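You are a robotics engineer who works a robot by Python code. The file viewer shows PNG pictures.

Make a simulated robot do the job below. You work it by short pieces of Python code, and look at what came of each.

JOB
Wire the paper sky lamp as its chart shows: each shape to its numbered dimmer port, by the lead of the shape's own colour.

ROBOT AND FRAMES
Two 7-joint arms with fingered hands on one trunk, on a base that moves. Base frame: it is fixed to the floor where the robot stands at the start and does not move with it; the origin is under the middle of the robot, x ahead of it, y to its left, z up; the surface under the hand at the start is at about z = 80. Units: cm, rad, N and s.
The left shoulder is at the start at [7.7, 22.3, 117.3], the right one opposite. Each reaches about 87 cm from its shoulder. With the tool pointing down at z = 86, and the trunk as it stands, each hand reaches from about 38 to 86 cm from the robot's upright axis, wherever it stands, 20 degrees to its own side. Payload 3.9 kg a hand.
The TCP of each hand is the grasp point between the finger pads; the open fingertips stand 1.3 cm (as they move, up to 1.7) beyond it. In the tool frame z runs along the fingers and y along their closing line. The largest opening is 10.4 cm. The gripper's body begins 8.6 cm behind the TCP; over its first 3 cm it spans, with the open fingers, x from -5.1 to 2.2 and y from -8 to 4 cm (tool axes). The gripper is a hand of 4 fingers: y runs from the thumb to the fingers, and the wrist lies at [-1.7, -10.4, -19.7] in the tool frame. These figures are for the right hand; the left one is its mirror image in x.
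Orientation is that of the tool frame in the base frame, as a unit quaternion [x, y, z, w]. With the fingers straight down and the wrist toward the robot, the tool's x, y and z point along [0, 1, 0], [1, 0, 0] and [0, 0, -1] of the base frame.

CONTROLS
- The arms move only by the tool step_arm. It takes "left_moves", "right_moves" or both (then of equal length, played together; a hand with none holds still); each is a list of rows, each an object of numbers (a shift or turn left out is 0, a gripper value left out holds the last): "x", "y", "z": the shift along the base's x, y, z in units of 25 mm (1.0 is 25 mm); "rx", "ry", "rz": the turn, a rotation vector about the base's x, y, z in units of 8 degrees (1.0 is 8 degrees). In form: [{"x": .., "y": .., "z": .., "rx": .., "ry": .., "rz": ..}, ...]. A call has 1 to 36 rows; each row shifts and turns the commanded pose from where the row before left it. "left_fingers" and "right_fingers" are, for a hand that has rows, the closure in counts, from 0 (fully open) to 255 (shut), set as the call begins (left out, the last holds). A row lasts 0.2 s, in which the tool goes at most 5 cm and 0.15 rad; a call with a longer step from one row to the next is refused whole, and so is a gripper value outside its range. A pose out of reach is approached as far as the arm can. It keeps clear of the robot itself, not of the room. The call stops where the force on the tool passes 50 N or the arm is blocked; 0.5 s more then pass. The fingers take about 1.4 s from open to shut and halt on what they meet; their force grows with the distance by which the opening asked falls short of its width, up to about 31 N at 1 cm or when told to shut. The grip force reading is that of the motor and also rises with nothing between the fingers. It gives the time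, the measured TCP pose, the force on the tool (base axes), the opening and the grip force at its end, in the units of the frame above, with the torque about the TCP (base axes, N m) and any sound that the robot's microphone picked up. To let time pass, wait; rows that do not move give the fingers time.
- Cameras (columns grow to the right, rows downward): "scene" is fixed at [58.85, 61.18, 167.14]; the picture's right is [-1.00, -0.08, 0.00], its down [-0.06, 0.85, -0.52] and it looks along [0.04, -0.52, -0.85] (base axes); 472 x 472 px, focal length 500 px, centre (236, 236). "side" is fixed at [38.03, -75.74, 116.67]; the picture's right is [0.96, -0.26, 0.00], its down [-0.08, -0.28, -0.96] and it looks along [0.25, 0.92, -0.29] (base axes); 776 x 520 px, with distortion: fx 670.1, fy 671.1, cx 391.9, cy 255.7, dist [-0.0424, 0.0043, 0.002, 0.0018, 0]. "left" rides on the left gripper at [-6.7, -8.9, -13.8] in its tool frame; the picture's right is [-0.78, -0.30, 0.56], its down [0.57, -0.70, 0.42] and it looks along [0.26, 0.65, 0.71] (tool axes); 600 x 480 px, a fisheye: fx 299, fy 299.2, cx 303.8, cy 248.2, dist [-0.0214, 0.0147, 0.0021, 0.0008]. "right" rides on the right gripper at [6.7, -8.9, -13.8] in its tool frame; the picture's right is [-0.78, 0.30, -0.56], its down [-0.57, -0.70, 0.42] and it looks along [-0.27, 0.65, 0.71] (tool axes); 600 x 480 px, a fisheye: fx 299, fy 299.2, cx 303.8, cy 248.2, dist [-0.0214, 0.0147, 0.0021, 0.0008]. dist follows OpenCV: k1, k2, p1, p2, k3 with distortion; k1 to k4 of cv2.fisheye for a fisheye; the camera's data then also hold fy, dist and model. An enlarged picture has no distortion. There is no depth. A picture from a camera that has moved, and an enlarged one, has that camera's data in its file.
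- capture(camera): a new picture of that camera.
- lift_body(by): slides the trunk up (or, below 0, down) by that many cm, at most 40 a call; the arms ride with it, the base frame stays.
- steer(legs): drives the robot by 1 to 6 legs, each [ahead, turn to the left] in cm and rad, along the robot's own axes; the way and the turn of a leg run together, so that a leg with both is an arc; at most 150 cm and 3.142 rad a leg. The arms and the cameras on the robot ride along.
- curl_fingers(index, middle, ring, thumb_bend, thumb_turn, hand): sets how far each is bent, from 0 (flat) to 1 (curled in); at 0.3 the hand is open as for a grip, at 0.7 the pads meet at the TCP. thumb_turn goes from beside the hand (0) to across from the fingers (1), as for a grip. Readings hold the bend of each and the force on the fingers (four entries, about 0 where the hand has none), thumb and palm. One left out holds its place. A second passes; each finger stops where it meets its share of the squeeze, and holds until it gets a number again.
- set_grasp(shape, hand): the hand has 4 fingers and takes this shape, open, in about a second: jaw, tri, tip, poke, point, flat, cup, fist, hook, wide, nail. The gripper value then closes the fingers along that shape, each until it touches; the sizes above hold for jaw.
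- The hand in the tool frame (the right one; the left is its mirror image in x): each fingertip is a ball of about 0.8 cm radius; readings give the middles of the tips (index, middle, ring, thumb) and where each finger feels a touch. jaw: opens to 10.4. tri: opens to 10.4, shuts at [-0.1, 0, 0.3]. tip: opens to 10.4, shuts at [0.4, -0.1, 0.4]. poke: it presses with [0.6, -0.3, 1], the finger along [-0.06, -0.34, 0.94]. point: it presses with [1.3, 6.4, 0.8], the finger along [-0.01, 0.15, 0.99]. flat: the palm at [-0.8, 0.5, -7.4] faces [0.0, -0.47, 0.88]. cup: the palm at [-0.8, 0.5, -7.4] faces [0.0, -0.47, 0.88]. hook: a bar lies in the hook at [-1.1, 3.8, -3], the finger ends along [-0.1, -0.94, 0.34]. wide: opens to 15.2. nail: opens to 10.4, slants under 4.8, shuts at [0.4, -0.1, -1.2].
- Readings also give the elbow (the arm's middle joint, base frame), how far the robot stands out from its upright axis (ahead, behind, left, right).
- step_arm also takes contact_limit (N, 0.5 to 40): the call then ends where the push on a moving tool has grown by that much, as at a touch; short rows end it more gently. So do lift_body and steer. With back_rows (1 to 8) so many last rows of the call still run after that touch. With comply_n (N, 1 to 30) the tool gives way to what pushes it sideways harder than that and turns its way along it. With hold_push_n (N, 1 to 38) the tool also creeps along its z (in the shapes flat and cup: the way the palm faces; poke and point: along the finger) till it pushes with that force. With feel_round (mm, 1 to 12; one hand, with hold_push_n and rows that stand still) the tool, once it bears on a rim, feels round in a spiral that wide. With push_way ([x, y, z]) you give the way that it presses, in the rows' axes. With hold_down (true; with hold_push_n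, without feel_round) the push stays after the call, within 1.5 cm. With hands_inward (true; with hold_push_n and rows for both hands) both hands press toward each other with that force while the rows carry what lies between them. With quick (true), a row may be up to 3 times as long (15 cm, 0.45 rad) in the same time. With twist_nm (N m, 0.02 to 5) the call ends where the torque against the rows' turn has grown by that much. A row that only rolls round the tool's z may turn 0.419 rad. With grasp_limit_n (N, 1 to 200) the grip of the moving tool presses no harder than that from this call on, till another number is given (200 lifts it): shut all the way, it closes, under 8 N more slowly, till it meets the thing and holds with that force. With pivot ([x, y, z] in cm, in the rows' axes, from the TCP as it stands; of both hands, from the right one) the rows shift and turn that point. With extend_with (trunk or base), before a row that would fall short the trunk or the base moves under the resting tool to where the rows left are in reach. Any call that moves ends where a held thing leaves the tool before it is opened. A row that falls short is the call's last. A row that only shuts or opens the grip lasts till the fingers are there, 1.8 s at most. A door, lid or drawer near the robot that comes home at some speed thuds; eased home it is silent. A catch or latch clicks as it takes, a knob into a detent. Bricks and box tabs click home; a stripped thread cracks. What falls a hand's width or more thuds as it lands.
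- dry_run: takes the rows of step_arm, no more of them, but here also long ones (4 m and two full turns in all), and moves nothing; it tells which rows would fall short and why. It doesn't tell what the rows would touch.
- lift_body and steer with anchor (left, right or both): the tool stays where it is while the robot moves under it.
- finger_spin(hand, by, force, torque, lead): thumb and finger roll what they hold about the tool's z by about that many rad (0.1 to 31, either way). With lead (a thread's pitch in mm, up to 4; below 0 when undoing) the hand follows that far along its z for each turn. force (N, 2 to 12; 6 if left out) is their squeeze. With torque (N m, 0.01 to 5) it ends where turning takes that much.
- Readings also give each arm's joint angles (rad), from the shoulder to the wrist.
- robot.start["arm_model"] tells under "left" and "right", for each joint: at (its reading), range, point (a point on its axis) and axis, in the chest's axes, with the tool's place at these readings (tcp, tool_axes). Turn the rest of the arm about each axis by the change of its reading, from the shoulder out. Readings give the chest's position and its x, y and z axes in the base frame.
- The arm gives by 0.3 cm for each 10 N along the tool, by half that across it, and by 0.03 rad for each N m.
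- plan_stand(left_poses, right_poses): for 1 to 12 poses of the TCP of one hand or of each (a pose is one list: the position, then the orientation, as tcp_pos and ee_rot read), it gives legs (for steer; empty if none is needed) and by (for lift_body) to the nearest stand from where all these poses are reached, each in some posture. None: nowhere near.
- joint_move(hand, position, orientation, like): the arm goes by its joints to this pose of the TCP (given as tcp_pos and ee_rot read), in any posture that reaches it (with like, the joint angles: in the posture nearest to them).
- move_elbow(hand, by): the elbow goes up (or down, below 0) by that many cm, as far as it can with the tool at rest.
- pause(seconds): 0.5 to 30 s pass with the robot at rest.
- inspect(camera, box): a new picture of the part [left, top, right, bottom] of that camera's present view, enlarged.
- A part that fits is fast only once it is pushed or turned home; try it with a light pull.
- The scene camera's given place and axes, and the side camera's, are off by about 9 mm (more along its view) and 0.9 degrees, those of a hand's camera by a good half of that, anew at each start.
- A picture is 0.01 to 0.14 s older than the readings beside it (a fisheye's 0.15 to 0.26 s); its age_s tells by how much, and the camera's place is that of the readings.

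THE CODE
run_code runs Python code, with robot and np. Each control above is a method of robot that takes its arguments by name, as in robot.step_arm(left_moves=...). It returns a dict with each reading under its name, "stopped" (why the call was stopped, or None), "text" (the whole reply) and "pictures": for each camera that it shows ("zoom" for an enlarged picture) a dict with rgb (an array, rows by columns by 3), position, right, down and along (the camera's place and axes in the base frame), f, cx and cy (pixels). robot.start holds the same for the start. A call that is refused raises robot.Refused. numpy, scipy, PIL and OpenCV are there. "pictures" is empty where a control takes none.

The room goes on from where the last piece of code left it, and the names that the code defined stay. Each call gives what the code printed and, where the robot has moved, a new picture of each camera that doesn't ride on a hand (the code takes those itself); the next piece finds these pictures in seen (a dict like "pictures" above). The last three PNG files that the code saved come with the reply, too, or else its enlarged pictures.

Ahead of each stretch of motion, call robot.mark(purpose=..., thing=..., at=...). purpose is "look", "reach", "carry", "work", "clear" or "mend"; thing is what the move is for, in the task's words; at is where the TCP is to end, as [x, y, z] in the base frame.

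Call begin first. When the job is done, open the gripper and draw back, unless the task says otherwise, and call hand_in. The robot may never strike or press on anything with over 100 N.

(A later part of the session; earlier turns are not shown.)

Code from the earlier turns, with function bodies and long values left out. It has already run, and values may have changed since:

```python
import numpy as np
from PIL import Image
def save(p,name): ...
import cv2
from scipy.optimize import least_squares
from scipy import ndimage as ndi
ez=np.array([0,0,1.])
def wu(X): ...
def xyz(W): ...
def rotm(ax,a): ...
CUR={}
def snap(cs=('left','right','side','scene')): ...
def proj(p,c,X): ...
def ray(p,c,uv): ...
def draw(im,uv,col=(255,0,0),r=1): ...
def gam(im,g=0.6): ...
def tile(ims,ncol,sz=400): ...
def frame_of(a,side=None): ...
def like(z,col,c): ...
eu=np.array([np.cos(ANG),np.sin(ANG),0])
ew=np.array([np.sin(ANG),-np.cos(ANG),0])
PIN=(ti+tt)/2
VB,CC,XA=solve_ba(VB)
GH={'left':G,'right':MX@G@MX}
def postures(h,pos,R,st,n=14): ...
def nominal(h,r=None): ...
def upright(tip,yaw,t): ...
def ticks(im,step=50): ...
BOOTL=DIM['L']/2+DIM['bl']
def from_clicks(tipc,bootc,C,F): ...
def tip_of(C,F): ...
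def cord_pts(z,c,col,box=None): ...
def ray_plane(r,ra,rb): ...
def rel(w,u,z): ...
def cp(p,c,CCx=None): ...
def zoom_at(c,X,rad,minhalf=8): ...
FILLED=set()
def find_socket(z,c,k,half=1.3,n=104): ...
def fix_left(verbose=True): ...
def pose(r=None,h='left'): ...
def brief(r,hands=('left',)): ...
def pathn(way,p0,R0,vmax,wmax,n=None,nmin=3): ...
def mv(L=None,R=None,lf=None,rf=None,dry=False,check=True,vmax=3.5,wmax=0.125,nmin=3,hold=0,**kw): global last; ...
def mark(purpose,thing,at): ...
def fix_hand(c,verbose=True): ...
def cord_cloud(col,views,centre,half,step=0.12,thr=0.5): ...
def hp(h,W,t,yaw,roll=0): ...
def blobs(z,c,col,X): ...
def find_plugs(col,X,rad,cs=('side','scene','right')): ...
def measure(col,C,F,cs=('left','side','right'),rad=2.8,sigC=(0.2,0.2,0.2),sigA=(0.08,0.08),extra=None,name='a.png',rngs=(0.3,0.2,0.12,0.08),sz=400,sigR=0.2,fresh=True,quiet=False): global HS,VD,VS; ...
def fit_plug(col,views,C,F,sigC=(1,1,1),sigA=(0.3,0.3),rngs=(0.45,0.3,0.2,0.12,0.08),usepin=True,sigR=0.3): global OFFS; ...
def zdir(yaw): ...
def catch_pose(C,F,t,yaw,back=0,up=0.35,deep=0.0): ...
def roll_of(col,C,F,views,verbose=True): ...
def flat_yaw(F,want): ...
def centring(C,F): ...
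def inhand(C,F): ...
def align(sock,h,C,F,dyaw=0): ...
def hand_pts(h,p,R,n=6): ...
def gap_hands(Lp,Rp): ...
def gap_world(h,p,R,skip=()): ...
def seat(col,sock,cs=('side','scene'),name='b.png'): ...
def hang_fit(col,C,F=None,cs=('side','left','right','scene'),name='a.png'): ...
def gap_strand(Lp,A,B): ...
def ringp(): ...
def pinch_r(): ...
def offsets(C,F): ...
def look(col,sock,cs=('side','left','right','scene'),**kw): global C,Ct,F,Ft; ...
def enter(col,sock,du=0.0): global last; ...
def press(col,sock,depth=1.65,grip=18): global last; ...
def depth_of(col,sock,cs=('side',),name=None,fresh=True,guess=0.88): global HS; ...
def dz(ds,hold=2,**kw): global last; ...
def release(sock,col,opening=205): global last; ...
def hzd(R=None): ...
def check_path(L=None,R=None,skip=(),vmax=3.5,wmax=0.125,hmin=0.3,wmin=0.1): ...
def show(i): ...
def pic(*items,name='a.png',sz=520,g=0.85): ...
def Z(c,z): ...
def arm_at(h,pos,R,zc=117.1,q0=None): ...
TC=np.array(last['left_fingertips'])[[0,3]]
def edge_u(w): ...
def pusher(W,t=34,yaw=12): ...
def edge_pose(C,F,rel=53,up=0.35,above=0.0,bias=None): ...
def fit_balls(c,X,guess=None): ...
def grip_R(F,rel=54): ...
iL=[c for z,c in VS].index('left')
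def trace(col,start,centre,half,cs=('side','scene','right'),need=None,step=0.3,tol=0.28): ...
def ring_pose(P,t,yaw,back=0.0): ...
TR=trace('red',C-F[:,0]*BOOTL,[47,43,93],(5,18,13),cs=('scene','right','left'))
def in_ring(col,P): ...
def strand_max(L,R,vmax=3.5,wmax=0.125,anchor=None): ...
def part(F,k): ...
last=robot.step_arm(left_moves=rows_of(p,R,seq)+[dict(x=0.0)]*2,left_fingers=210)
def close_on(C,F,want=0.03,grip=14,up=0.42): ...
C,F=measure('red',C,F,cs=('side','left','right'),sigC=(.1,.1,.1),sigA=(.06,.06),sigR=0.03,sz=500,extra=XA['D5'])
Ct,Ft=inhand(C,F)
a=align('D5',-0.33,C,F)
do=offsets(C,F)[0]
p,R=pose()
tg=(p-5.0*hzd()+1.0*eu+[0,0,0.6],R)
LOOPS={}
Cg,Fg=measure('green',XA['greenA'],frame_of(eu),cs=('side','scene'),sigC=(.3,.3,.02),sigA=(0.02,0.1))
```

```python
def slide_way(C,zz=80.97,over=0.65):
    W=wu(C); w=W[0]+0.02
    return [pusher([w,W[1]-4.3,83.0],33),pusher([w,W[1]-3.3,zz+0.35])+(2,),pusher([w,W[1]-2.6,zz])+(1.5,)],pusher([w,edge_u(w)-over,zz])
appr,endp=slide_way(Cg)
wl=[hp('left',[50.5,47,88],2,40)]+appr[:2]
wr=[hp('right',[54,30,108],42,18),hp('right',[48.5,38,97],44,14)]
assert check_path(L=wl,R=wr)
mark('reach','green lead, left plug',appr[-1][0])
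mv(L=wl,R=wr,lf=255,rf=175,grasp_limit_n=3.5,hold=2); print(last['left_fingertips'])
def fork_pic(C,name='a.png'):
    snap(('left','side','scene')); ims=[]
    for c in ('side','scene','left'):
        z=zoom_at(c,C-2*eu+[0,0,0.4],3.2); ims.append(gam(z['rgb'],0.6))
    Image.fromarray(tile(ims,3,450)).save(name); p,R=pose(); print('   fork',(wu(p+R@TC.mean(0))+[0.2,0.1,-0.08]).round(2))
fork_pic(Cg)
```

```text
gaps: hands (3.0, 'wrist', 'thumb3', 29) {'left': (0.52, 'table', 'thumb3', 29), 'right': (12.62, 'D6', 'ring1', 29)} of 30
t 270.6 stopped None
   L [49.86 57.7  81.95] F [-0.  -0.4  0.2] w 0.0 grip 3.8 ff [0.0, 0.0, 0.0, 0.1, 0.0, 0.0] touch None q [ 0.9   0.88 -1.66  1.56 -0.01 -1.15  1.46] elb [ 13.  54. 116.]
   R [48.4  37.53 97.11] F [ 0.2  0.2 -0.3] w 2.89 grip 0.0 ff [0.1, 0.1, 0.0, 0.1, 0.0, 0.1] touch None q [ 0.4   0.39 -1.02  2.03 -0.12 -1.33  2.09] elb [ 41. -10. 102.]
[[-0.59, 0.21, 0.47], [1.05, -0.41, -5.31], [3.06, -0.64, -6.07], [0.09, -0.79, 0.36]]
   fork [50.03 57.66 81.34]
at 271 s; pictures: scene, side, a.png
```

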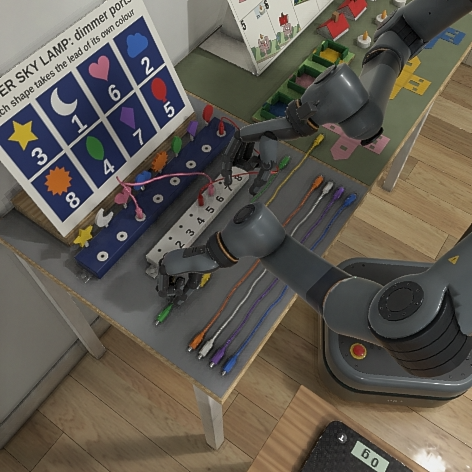

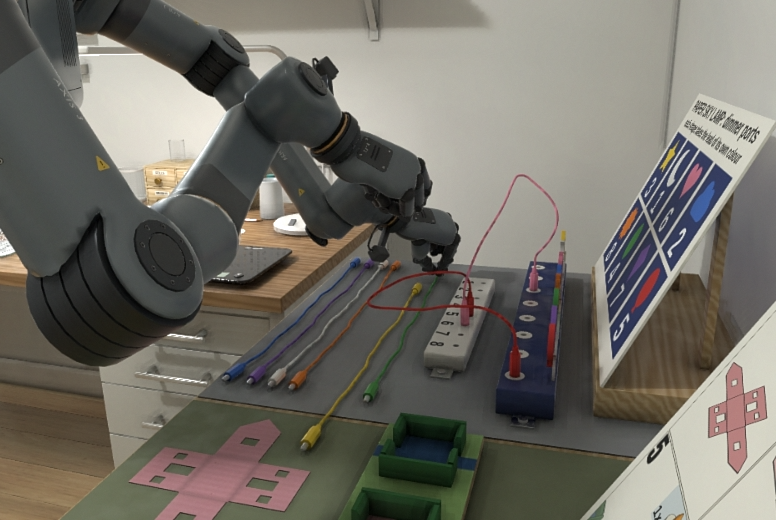

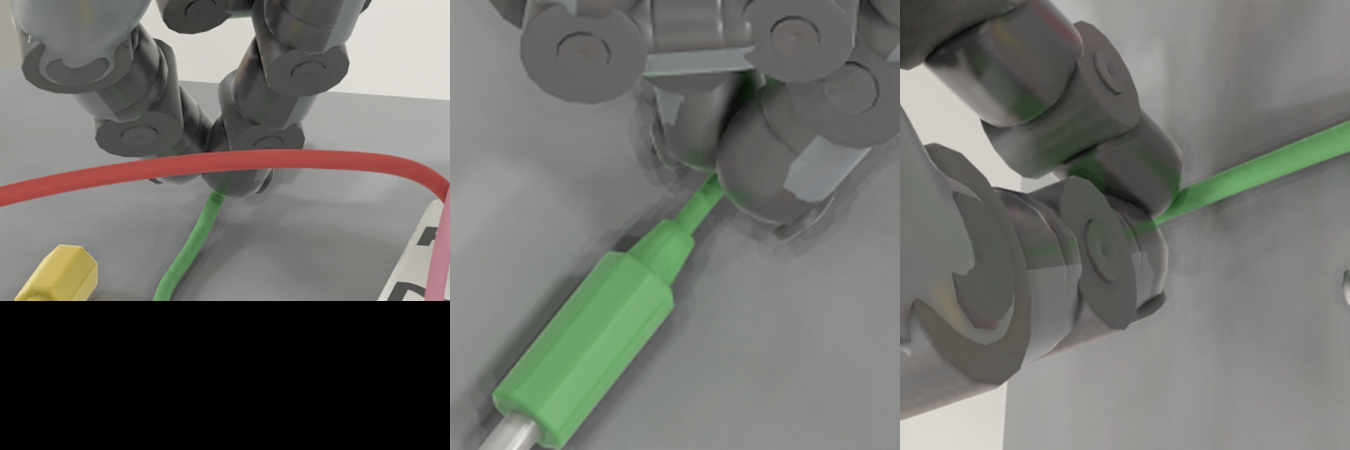

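```python
def do_slide(col,C,zz=80.99,over=0.7):
    appr,endp=slide_way(C,zz,over); W=wu(C)
    mark('work',col+' plug to the table edge',endp[0])
    d=edge_u(W[0])-W[1]+2
    mv(L=[appr[2][:2]+(2.0,),endp+(max(4,d/1.5),)],hold=2)
    snap(('scene',)); z=zoom_at('scene',xyz([W[0],69.0,80.1]),4.0); bl=blobs(z,'scene',col,xyz([W[0],69.0,80.1])); print(len(bl))
    o,dd=ray(z,'scene',bl[0]); P=o+dd*(80.1-o[2])/dd[2]
    return measure(col,P,frame_of(eu*np.cos(.1)-ez*np.sin(.1)),cs=('scene',),sigC=(.3,.3,.05),sigA=(0.05,0.1),rad=3.5,rngs=(0.4,0.3,0.2,0.12,0.08),sz=500)
C,F=do_slide('green',Cg)
```

```text
t 273.2 stopped None
   L [49.65 66.16 81.61] F [-0.1 -0.4  0.3] w 0.0 grip 3.2 ff [0.0, 0.0, 0.0, 0.0, 0.0, 0.1] touch None q [ 0.91  0.94 -1.65  1.38 -0.01 -0.92  1.45] elb [ 12.  54. 116.]
1
plug [49.986 69.158 80.069] axis [ 0.009  0.999 -0.043] [('scene', 119, 0.003, 0.0)]
at 273 s; pictures: scene, side, a.png
```

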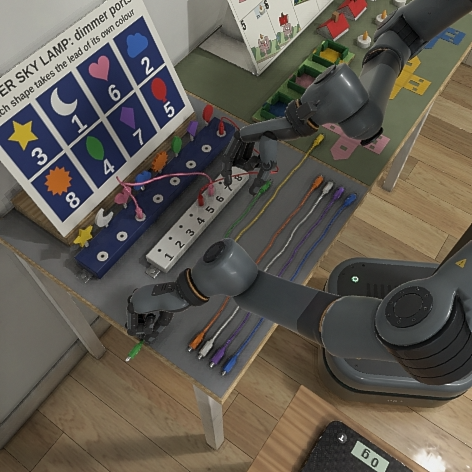

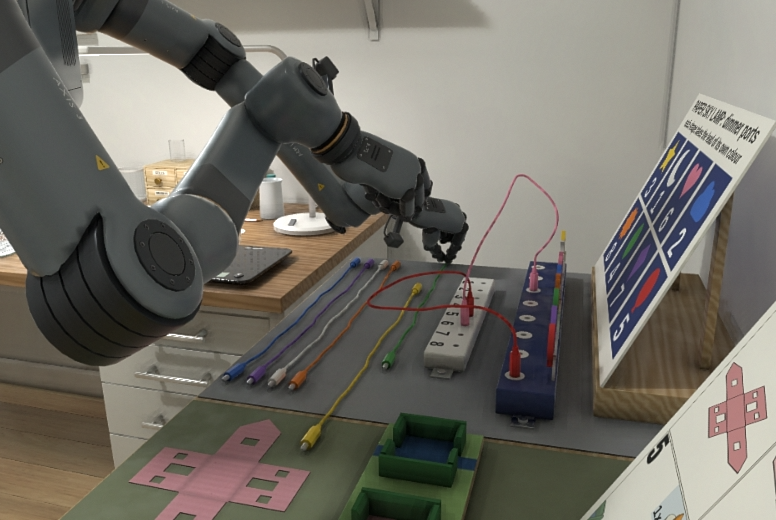

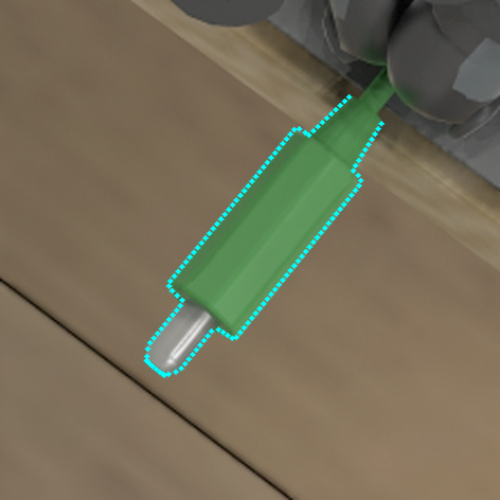

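```python
EB=xyz([0.33,0.2,-0.2])
def pre_edge(col,C,lf=200):
    Fe=frame_of(eu*np.cos(.33)-ez*np.sin(.33)); Ce=C+xyz([-0.2,-0.2,-0.35])
    p,R=pose(); tg=edge_pose(Ce,Fe,rel=54,above=0.7,bias=EB)
    mark('reach',col+' lead, left plug',edge_pose(Ce,Fe,rel=54,bias=EB)[0])
    mv(L=[(p+[0,0,0.35],R,2),tg+(3,)],lf=lf,hold=2)
    return edge_look(col,Ce,Fe,sigC=(.3,.2,.4),sigA=(0.25,0.1),rad=3.2,rngs=(0.5,0.4,0.3,0.2,0.12,0.08))
def edge_look(col,C,F,**kw):
    global iL
    C,F=measure(col,C,F,cs=('scene','left','side'),sz=450,**kw); iL=[c for z,c in VS].index('left'); centring(C+OFFS[iL],F)
    p,R=pose(); m=p+R@PIN+EB; do,dy,da,ow,y,a=offsets(C+OFFS[iL],F); print('   by reading: outward %.2f, toward index %.2f, down %.2f'%((C-m)@ow,(C-m)@y,(C-m)@a))
    return C,F
C,F=pre_edge('green',C); F=roll_of('green',C,F,VS); print(wu(F[:,1]))
```

```text
t 275.8 stopped None
   L [49.48 68.69 81.31] F [-0.1 -0.3 -0. ] w 2.43 grip 0.0 ff [0.0, 0.0, 0.0, 0.0, 0.0, 0.1] touch None q [ 0.9   1.   -1.68  1.3  -0.22 -0.65  1.51] elb [ 11.  55. 117.]
plug [49.998 69.192 79.378] axis [-0.042  0.919 -0.392] [('scene', 82, 0.007, 0.02), ('left', 61, 0.014, 0.55), ('side', 23, 0.012, 0.01)]
   plug from pinch: outward 0.86, toward index 0.49, down 1.38; skew -2.3 tilt 58.2 | bias [ 0.    0.15 -0.25]
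   by reading: outward 0.95, toward index 0.16, down 0.83
roll [('scene', 6.1, 0.75, 0.191), ('left', 11.6, 0.87, 0.128), ('side', 22.5, 0.0, 0.0)] -> turn 7.4
[-0.718  0.245  0.651]
at 276 s; pictures: scene, side, a.png
```

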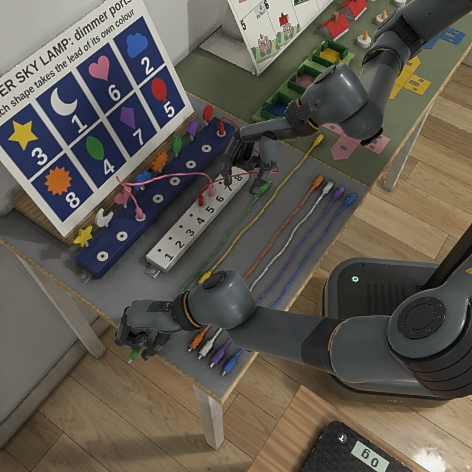

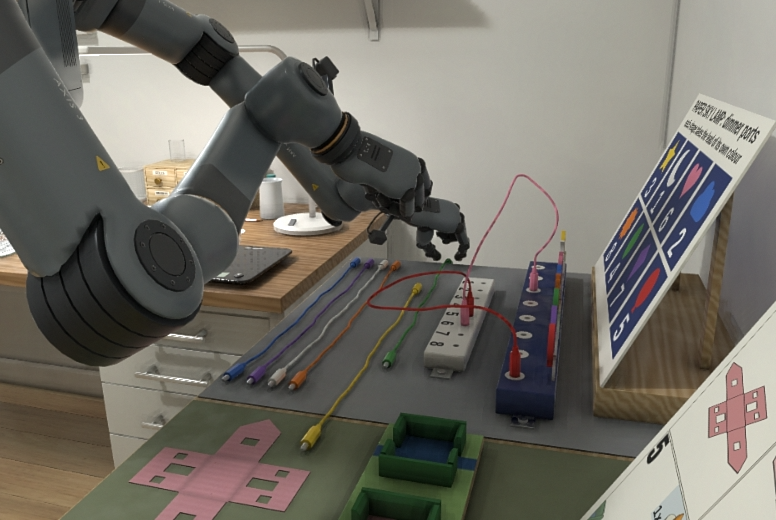

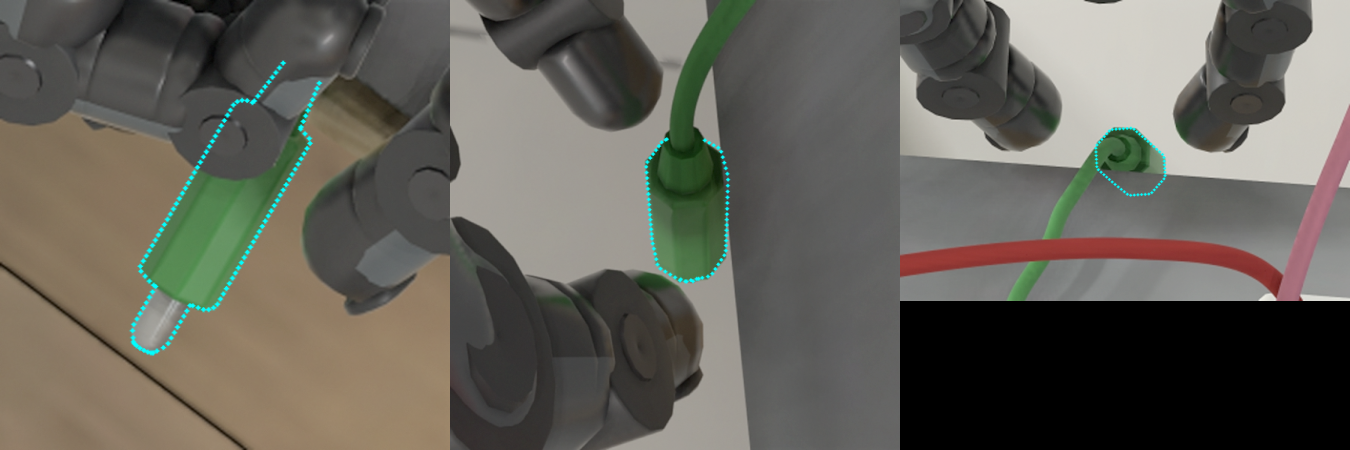

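```python
def flat_near(F,v):
    Fs=[F@rotm(np.array([1.,0,0]),k*np.pi/4) for k in range(8)]; return max(Fs,key=lambda f:f[:,1]@v)
def edge_down(col,C,F,maxroll=6):
    F=flat_near(F,ew); roll=np.arcsin(F[2,1]); lim=np.radians(maxroll)
    Fg=F if abs(roll)<lim else frame_of(F[:,0],np.cross(F[:,0],ez)*np.cos(lim)+ez*np.sin(lim)*np.sign(roll))
    p,R=pose(); do,dy,da,ow,y,a=offsets(C+OFFS[iL],F); d=C-(p+R@PIN+EB)
    m=p+R@PIN+ow*(0.7*do+0.3*(d@ow)-0.04)+(d@y)*y+(d@a-0.4)*a
    R2=grip_R(Fg,55); tg=(m-R2@PIN,R2); print('   roll',np.degrees(roll).round(1),gap_world('left',*tg)[0])
    mv(L=[tg],nmin=3,hold=2)
    return edge_look(col,C,F,sigC=(.1,.1,.1),sigA=(0.05,0.05),sigR=0.02,rad=2.8)
C,F=edge_down('green',C,F)
do=offsets(C+OFFS[iL],F)[0]
if abs(do-0.03)<0.16:
    p,R=pose(); ow=offsets(C,F)[3]
    mv(L=[(p+(do-0.03)*ow,R)],lf=255,grasp_limit_n=14,nmin=2,hold=2,check=False)
    C,F=edge_look('green',C,F,sigC=(.15,.15,.15),sigA=(0.08,0.08),sigR=0.05,rad=2.8,name='b.png')
```

```text
roll -0.1 (0.53, 'table', 'thumb3')
t 276.8 stopped None
   L [49.63 68.8  80.38] F [-0.2  0.2 -0. ] w 2.43 grip 0.0 ff [0.0, 0.0, 0.0, 0.1, 0.4, 0.0] touch [None, None, None, [-0.84, -2.8, -0.68]] q [ 0.89  0.98 -1.67  1.27 -0.16 -0.63  1.52] elb [ 11.  55. 117.]
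plug [50.01  69.188 79.36 ] axis [-0.042  0.914 -0.403] [('scene', 71, 0.006, 0.02), ('left', 59, 0.005, 0.39), ('side', 22, 0.006, 0.02)]
   plug from pinch: outward 0.07, toward index 0.36, down 0.93; skew 0.1 tilt 55.9 | bias [-0.01  0.05 -0.09]
   by reading: outward 0.15, toward index 0.01, down 0.39
t 279.0 stopped None
   L [49.63 68.77 80.35] F [ 0.1 -0.1 -0.1] w 0.7 grip 13.7 ff [12.2, 0.1, 0.1, 0.0, 12.3, 0.1] touch [[-0.45, 0.32, 0.32], None, None, [-0.13, -0.75, 0.14]] q [ 0.89  0.98 -1.67  1.27 -0.16 -0.63  1.52] elb [ 11.  55. 117.]
plug [49.87  69.247 79.334] axis [ 0.07   0.913 -0.402] [('scene', 61, 0.011, 0.06), ('left', 25, 0.018, 0.33), ('side', 18, 0.028, 0.06)]
   plug from pinch: outward -0.09, toward index 0.14, down 0.90; skew 6.3 tilt 55.6 | bias [ 0.    0.04 -0.11]
   by reading: outward 0.11, toward index -0.12, down 0.47
at 279 s; pictures: scene, side, a.png, b.png
```

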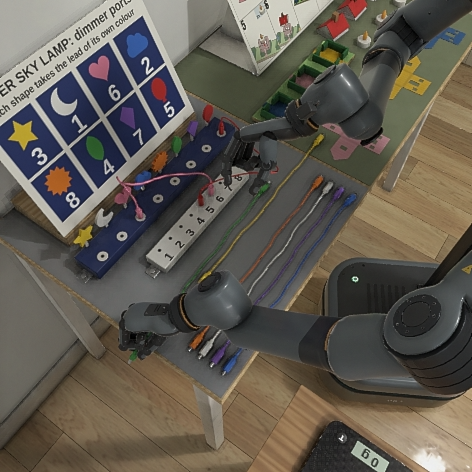

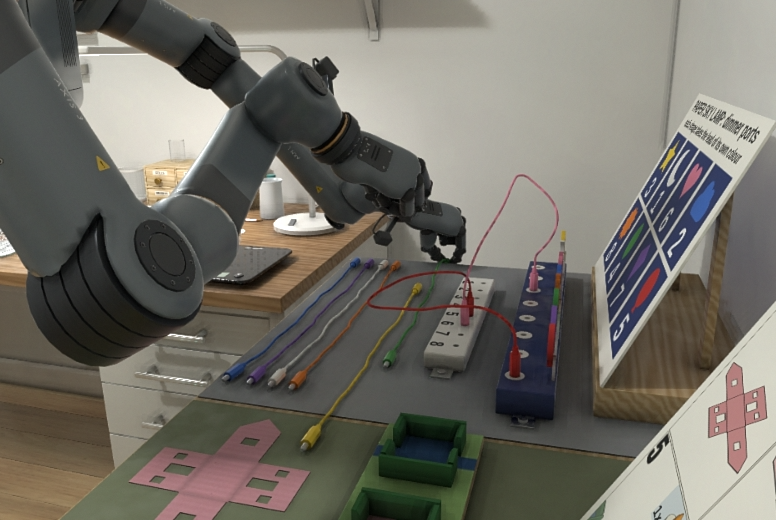

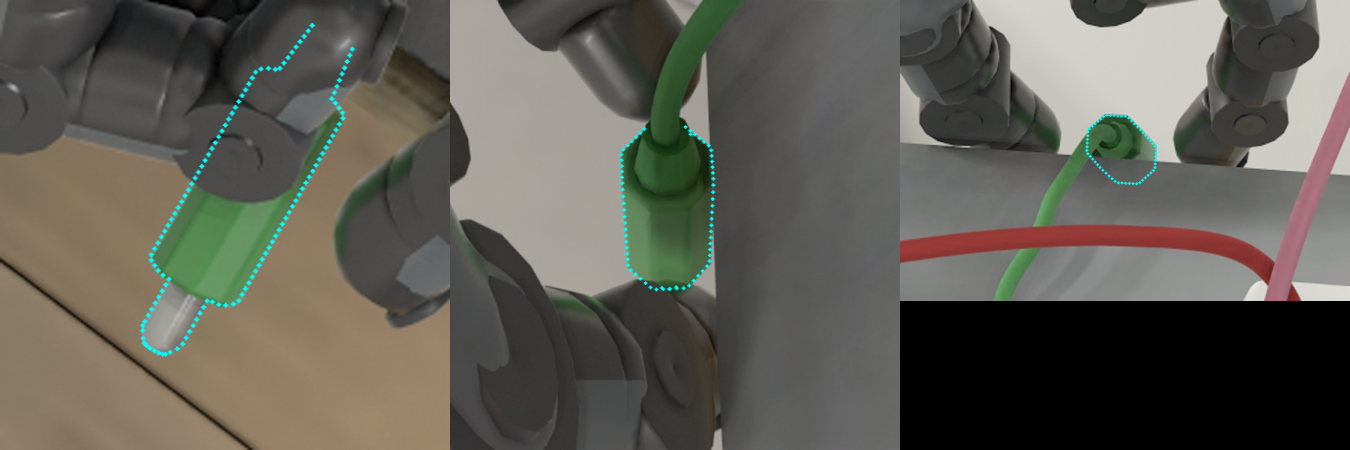

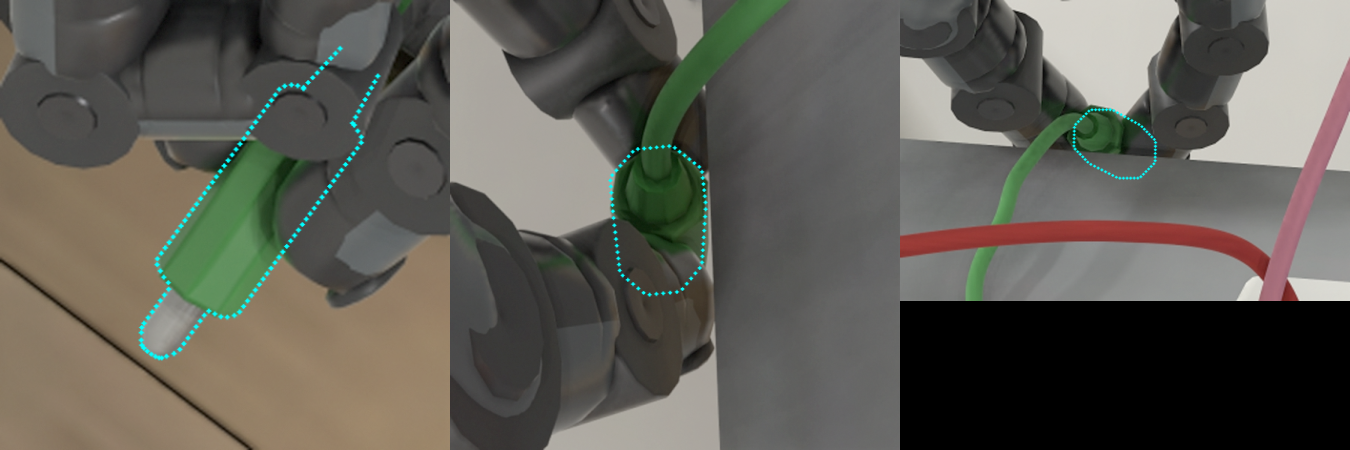

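```python
def lift_plug(col,C,F,to,yaw=42):
    global Ct,Ft
    p,R=pose(); Ct,Ft=R.T@(C-p-EB*0.6),R.T@F; W=wu(C)
    wl=[(p+[0,0,3.5],R,2.0),hp('left',[W[0]*0.7+to[0]*0.3,66,93],-4,16),upright(xyz(to),yaw,-35)]
    assert check_path(L=wl,wmin=-1)
    mark('carry',col+' lead',wl[-1][0])
    mv(L=wl,hold=3)
def find_cord(col,w0):
    global C,F,TR,PB
    snap(); fix_hand('right',False); fix_hand('left',False); p,R=pose(); C,F=p+R@Ct,R@Ft
    TR=trace(col,C-F[:,0]*BOOTL,[w0,45,94],(5,18,14),cs=('scene','right','left')); print(TR[::2].round(1))
    PB=[P for P,n in find_plugs(col,xyz([w0,32,81]),9,cs=('side','scene','right')) if P[2]<82]; print('free plug',[wu(P).round(1) for P in PB])
lift_plug('green',C,F,[46.5,60,101.7]); find_cord('green',48)
save(CUR['right'],'a.png')
```

```text
gaps: hands (13.2, 'cam', 'thumb3', 8) {'left': (0.64, 'table', 'thumb3', 0)} of 32
t 282.9 stopped None
   L [ 46.06  60.48 104.5 ] F [ 0.1  0.  -0. ] w 0.66 grip 14.0 ff [13.4, 0.0, 0.0, 0.0, 13.4, 0.0] touch [[-0.58, 0.31, 0.44], None, None, [-0.18, -0.69, 0.28]] q [ 1.33  1.65 -1.6   2.04  1.29 -0.58  1.57] elb [ -0.  56. 134.]
[[  1.   46.9  60.  107.    0.4]
 [  3.   48.1  58.2 106.7   0.9]
 [  5.   48.7  56.4 104.9   1.3]
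 [  7.   49.   55.2 103.1   1.4]
 [  9.   49.   53.7 101.6   1.8]
 [ 11.   49.3  52.5  99.8   1.6]
 [ 13.   49.3  51.6  98.3   0.3]
 [ 15.   49.3  50.7  96.5   0.3]]
free plug [array([50.3, 32.7, 80.9]), array([50.3, 31.5, 81.3])]
at 283 s; pictures: scene, side, a.png
```

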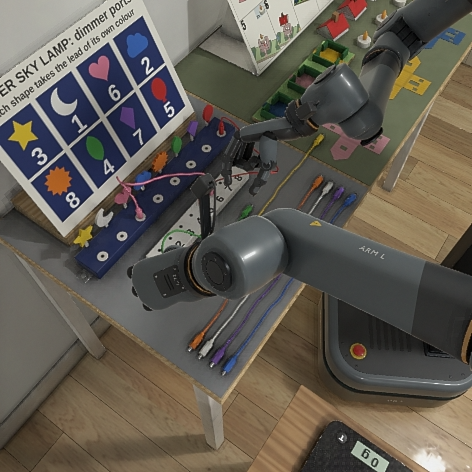

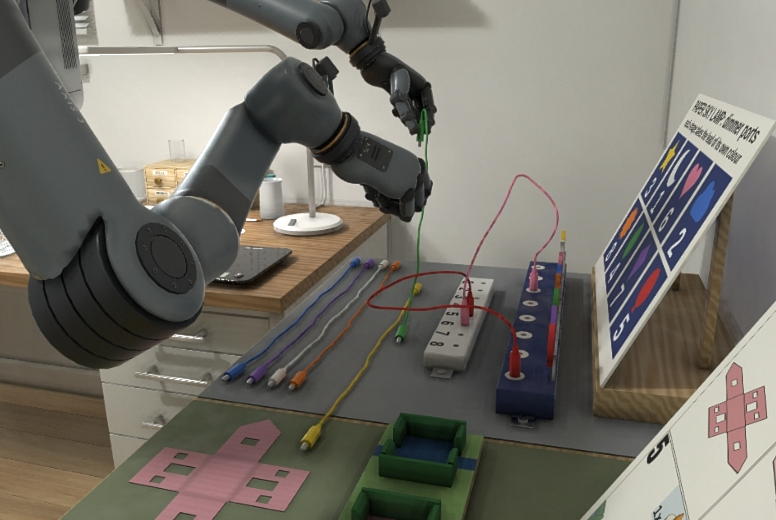

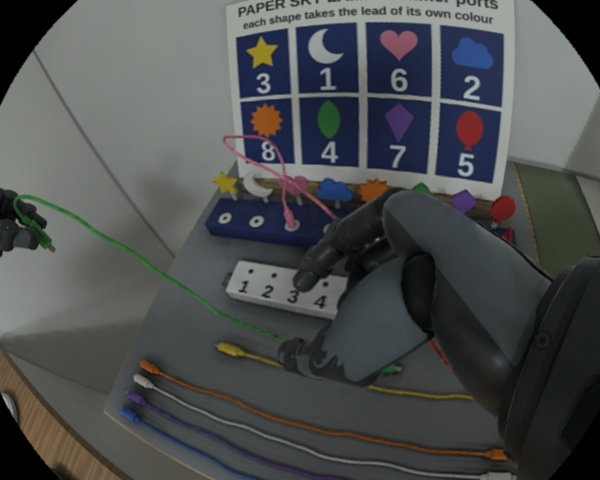

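```python
TR=trace('green',xyz([50.3,34.3,80.9]),[49,45,92],(3,14,12),cs=('side','right','left'),tol=0.3); print(TR[::2].round(1))
TR2=trace('green',xyz([49.3,50.7,96.5]),[49,45,90],(3,12,9),cs=('side','right'),tol=0.22); print(TR2[::2].round(1))
save(CUR['left'],'a.png')
```

```text
[]
[]
at 283 s; pictures: a.png
```

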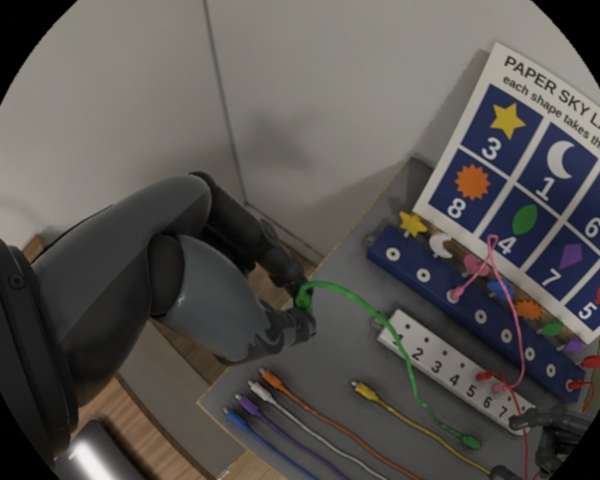

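```python
CORD=40.2
def fit_cord(col,A,dirA,B,init,cs=('side','right','left','scene'),n=21,name='a.png',dirB=None):
    """curve from boot A (leaving along dirA) to boot B; init = a few base-frame points between them"""
    pts=np.array([A,A+dirA*1.5]+list(init)+[B]); t=np.r_[0,np.cumsum(np.linalg.norm(np.diff(pts,axis=0),axis=1))]
    P0=np.stack([np.interp(np.linspace(0,t[-1],n),t,pts[:,k]) for k in range(3)],1); ctr=(P0.max(0)+P0.min(0))/2; rad=np.linalg.norm(P0-ctr,axis=1).max()*1.1
    vs=[]
    for c in cs:
        z=CUR[c] if c in('left','right') else zoom_at(c,ctr,rad)
        if z is None: continue
        m=like(z,col,c)>(0.3 if c in('left','right') else 0.35); D=ndi.distance_transform_edt(~m)-0.5*ndi.distance_transform_edt(m); D=cv2.GaussianBlur((D-D.min()*0).astype(np.float32),(0,0),0.8)
        vs.append((z,c,D))
    from scipy.interpolate import CubicSpline
    M=CubicSpline(np.arange(n),np.eye(n))(np.linspace(0,n-1,3*n-2)); h=CORD/(n-1)
    def res(v,sc):
        P=v.reshape(n,3); Q=M@P; r=[(P[0]-A)/0.15,(P[-1]-B)/0.4,(np.linalg.norm(np.diff(P,axis=0),axis=1)-h*0.99)/0.06,((P[1]-P[0])/h-dirA)/0.4,(np.diff(P,2,axis=0)/0.45).ravel(),np.minimum(0,P[:,2]-80.1)/0.1]
        for z,c,D in vs:
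            uv=proj(z,c,Q); o,_=cp(z,c); d=np.maximum(0,ndi.map_coordinates(D,[uv[:,1],uv[:,0]],order=1,mode='nearest')+0.7)*np.linalg.norm(Q-o,axis=1)/z['f']
            r.append(np.sqrt(np.log1p((d/sc)**2))*1.5)
        return np.concatenate(r)
    v=P0.ravel()
    for sc in (1.5,0.6,0.25): v=least_squares(res,v,args=(sc,),max_nfev=25).x
    Q=M@v.reshape(n,3); s=np.r_[0,np.cumsum(np.linalg.norm(np.diff(Q,axis=0),axis=1))]
    if name:
        ims=[]
        for z,c,D in vs:
            im=gam(z['rgb'],0.8); draw(im,proj(z,c,Q[::2]),(255,0,255),1); ims.append(im)
        Image.fromarray(tile(ims,2,600)).save(name)
    return np.c_[s,wu(Q)]
p,R=pose(); C,F=p+R@Ct,R@Ft
TR=fit_cord('green',C-F[:,0]*BOOTL,-F[:,0],xyz([50.3,34.3,80.9]),[xyz([48,58,107]),xyz([49.3,50.7,96.5]),xyz([49.6,44,86])]); print(TR[::3].round(1))
```

```text
[[  0.   46.6  60.1 106.1]
 [  2.1  47.3  59.1 107.6]
 [  4.1  47.9  57.3 107.1]
 [  6.1  48.3  55.9 105.8]
 [  8.1  48.6  54.8 104.2]
 [ 10.1  48.9  53.8 102.5]
 [ 12.1  49.1  52.8 100.8]
 [ 14.1  49.3  51.9  99.1]
 [ 16.1  49.4  51.   97.3]
 [ 18.1  49.4  50.1  95.5]
 [ 20.1  49.4  49.1  93.7]
 [ 22.   49.4  48.1  92. ]
 [ 24.   49.3  47.   90.3]
 [ 26.   49.5  45.9  88.7]
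 [ 28.1  49.8  44.7  87.1]
 [ 30.1  49.9  43.3  85.7]
 [ 32.1  49.8  41.7  84.5]
 [ 34.1  49.8  39.8  83.7]
 [ 36.1  49.9  38.   82.9]
 [ 38.2  50.1  36.1  82.1]
 [ 40.2  50.3  34.4  81.2]]
at 283 s; pictures: a.png
```

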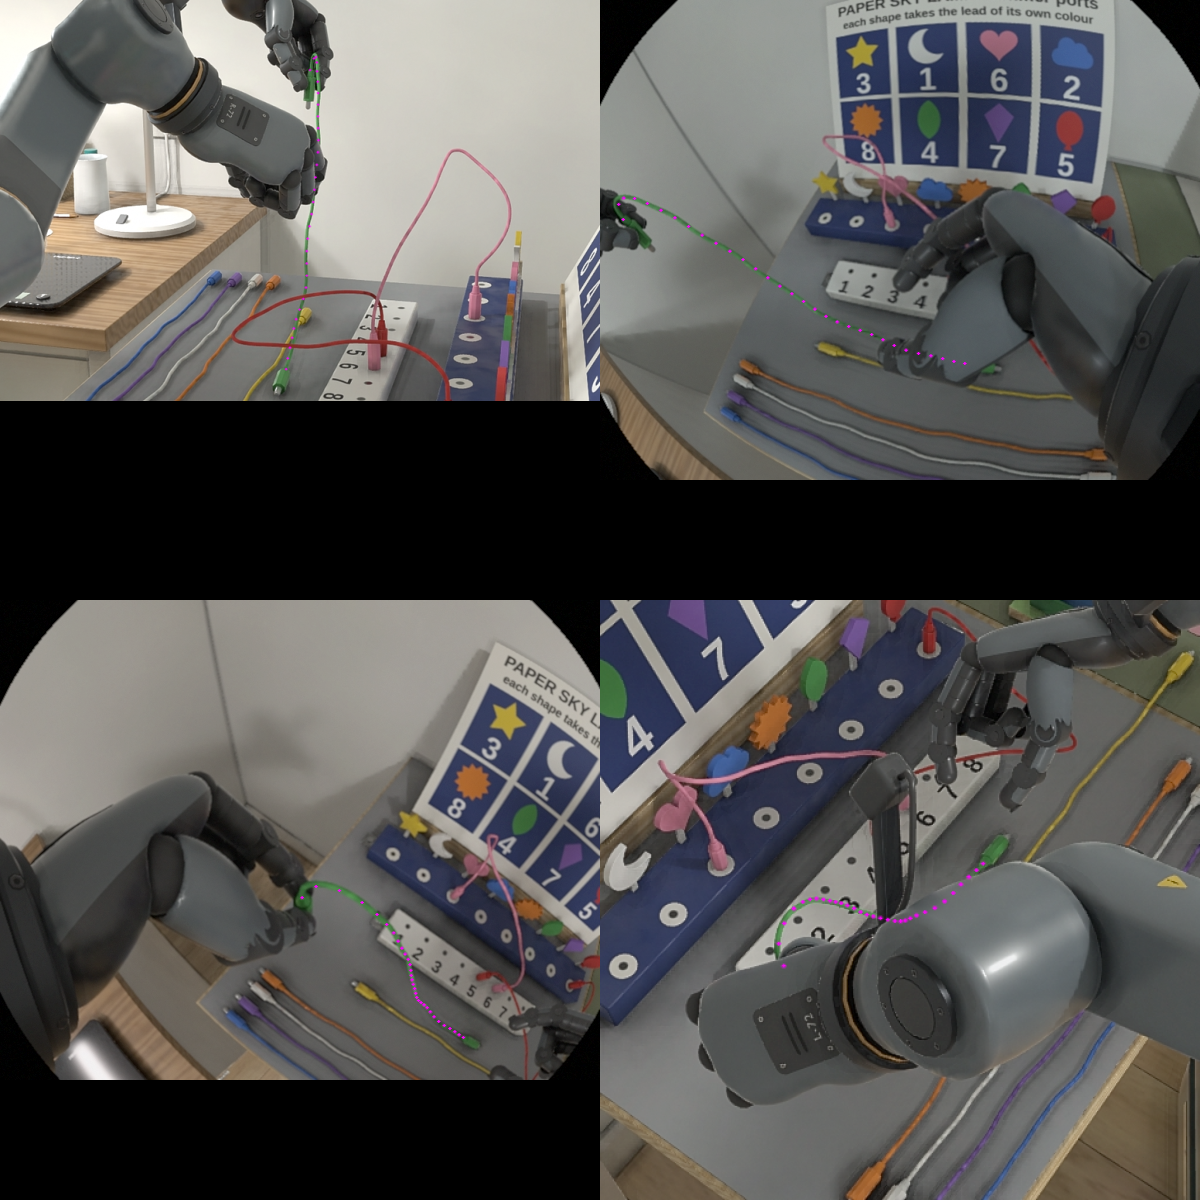

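```python
def top(s): return XA[s]+[0,0,3.4]
LOOPS['red']=fit_cord('red',top('D5'),ez,top('L8'),[xyz(w) for w in ([57,35,89],[50.6,28.5,89.4],[49,24,88.5],[57,20,89],[65,19.4,89])],name=None)
LOOPS['pink']=fit_cord('pink',top('D6'),ez,top('L3'),[xyz(w[1:4]) for w in LOOPS['pink'][6:34:3]],name=None)
def gap_loops(h,p,R):
    A,ra,na=hand_pts(h,p,R); A=wu(A); out=[]
    for k,Lp in LOOPS.items():
        D=np.linalg.norm(A[:,None]-Lp[None,:,1:4],axis=2)-ra[:,None]-0.18; i,j=np.unravel_index(D.argmin(),D.shape); out.append((round(float(D[i,j]),1),k,na[i],int(Lp[j,0])))
    return sorted(out)[:3]
def at_s(s): return np.array([np.interp(s,TR[:,0],TR[:,k]) for k in (1,2,3)])
P=at_s(27); tg=ring_pose(P-[0.15,0,0],47,8,-0.55); wr=[ring_pose(P-[0.15,0,0],46,10,4.0),tg]
print(P,gap_loops('right',*wr[0]),gap_loops('right',*tg),gap_world('right',*tg))
assert check_path(R=wr)
mark('reach','green lead, cord',tg[0])
mv(R=wr,vmax=2.5,hold=2)
in_ring('green',P)
```

```text
[49.646 45.38  87.907] [(3.2, 'red', 'palmR', 8), (5.6, 'pink', 'index1', 8)] [(4.6, 'red', 'palmR', 6), (6.8, 'pink', 'palmM', 6)] [(4.81, 'dimmer', 'ring1'), (5.56, 'table', 'ring1'), (6.69, 'D5', 'ring1')]
   gaps: hands (15.6, 'thumb3', 'cam', 11) {'right': (4.81, 'dimmer', 'ring1', 11)} of 12
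t 285.1 stopped None
   R [49.35 46.1  86.85] F [-0.   0.3 -0.1] w 2.91 grip 0.1 ff [0.1, 0.0, 0.1, 0.0, 0.1, 0.0] touch None q [ 0.47  0.13 -1.1   1.44 -0.3  -1.05  2.35] elb [ 39.  -3. 101.]
   x -4: views 2.0  y 1.24 z 1.42 (+-1.7)
   x -3: views 2.0  y 1.57 z 2.05 (+-0.6)
   x -2: views 2.0  y 0.91 z 0.84 (+-1.0)
   x -1: views 2.0  y 0.40 z -0.18 (+-1.1)
   x 0: views 2.0  y 0.11 z -0.73 (+-1.2)
   x 1: views 2.0  y 0.09 z -0.83 (+-0.9)
   x 2: views 2.0  y -0.04 z -1.15 (+-0.7)
   x 3: views 2.0  y -0.19 z -1.57 (+-0.6)
   x 4: views 2.0  y -0.19 z -1.84 (+-0.6)
at 285 s; pictures: scene, side, a.png
```

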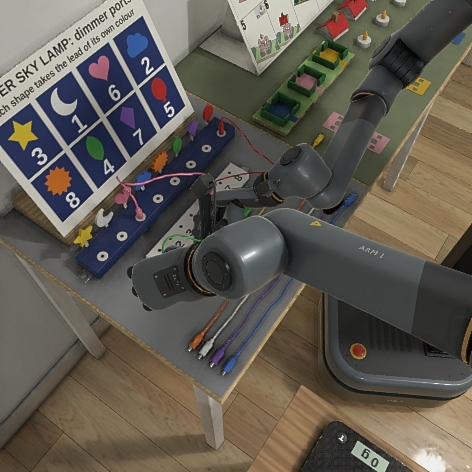

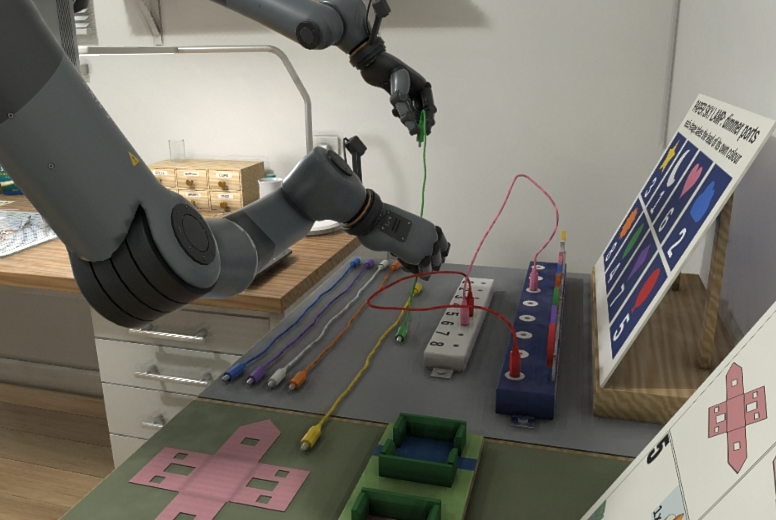

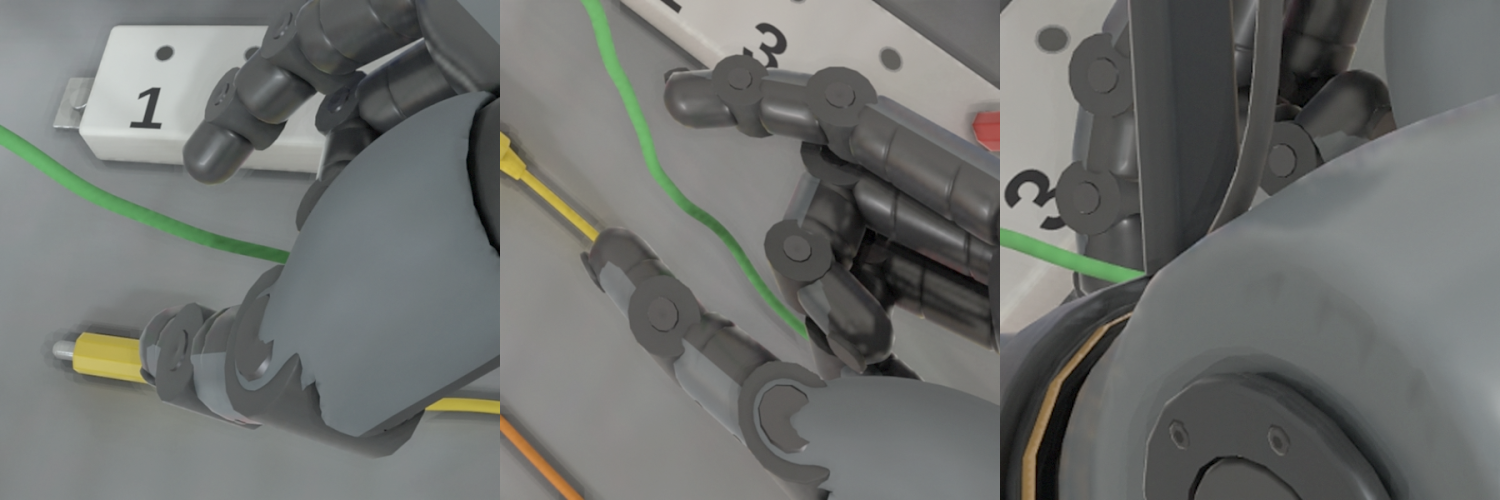

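```python
pr,Rr=pose(None,'right'); Rg=Rr@GH['right']
mv(R=[(pr+0.6*Rg[:,2],Rr)],rf=255,grasp_limit_n=3.0,nmin=2,hold=1,check=False)
print(last['right_fingertips'])
in_ring('green',P)
```

```text
t 286.5 stopped None
   R [49.28 46.48 86.41] F [-0.   0.2  0.9] w 0.01 grip 3.2 ff [0.1, 0.0, 0.0, 0.0, 0.0, 0.1] touch None q [ 0.48  0.12 -1.1   1.41 -0.3  -1.04  2.36] elb [ 39.  -3. 101.]
[[0.66, 0.53, 0.47], [-1.11, -0.36, -4.56], [-3.01, -0.7, -5.4], [-0.01, -0.66, 0.29]]
   x -4: views 2.0  y 0.86 z 0.02 (+-2.0)
   x -3: views 2.0  y 2.00 z 2.01 (+-0.4)
   x -2: views 2.0  y 1.53 z 1.24 (+-0.5)
   x -1: views 2.0  y 0.96 z 0.22 (+-0.8)
   x 0: views 2.0  y 0.49 z -0.68 (+-1.0)
   x 1: views 2.0  y 0.31 z -1.06 (+-0.8)
   x 2: views 2.0  y 0.13 z -1.50 (+-0.7)
   x 3: views 2.0  y -0.01 z -1.86 (+-0.6)
   x 4: views 2.0  y 0.10 z -1.99 (+-0.6)
at 286 s; pictures: scene, side, a.png
```

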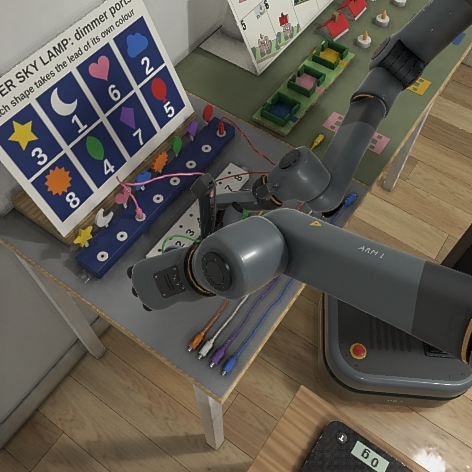

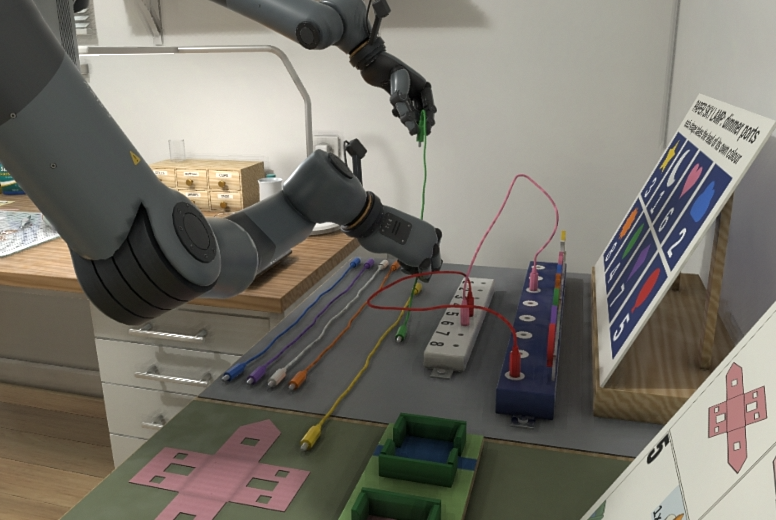

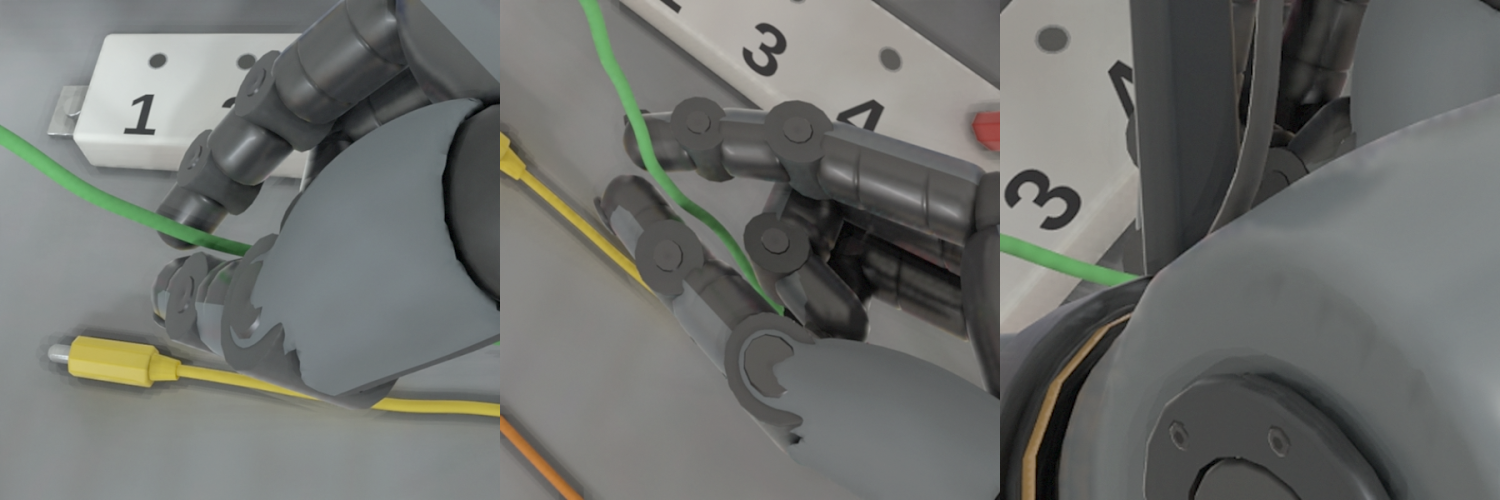

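```python
for y in (60,70,80,88):
    g=upright(XA['L6']-[0,0,0.92],y,-35); print(y,gap_loops('left',*g),gap_world('left',*g)[:2])
def tipat(W,yaw): return upright(xyz(W),yaw,-35)
wl=[tipat([46.8,59.5,101],43)+(3,),tipat([47.5,56,98.5],50)+(3,),tipat([50,46,94],64)+(4,),tipat([55.5,33,92.5],76)+(4,)]
wr=[hp('right',[49.3,44.5,95],46,10)+(3,),hp('right',[49.5,41,105.5],44,16)+(3,),hp('right',[52,36,116],42,22)+(4,),hp('right',[56.5,31,119.5],42,22)+(4,)]
ok=check_path(L=wl,R=wr,hmin=1.0); sm=strand_max(wl,wr); print(ok,mv(L=wl,R=wr,dry=True))
```

```text
60 [(-1.3, 'pink', 'palmR', 4), (0.7, 'red', 'palmR', 3)] [(0.99, 'lamp', 'index3'), (1.83, 'D6', 'ring1')]
70 [(-0.5, 'pink', 'palmR', 3), (0.7, 'red', 'palmR', 4)] [(0.99, 'lamp', 'index3'), (1.11, 'D6', 'ring1')]
80 [(0.4, 'pink', 'ring1', 1), (1.2, 'red', 'palmR', 5)] [(0.88, 'D6', 'ring1'), (0.99, 'lamp', 'index3')]
88 [(1.1, 'pink', 'ring1', 0), (1.8, 'red', 'palmR', 6)] [(0.99, 'lamp', 'index3'), (1.2, 'D6', 'ring1')]
   gaps: hands (2.2, 'cam', 'thumb3', 25) {'left': (9.14, 'D6', 'index3', 31), 'right': (4.82, 'dimmer', 'ring1', 0)} of 32
   strand [22.9 21.5 19.7 18.  16.2 15.2 15.  15.3 16.3 18.  19.9 20.7 21.2 21.9 22.6 22.9]
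16 rows; every row is in reach

True True
at 286 s; pictures: scene, side
```

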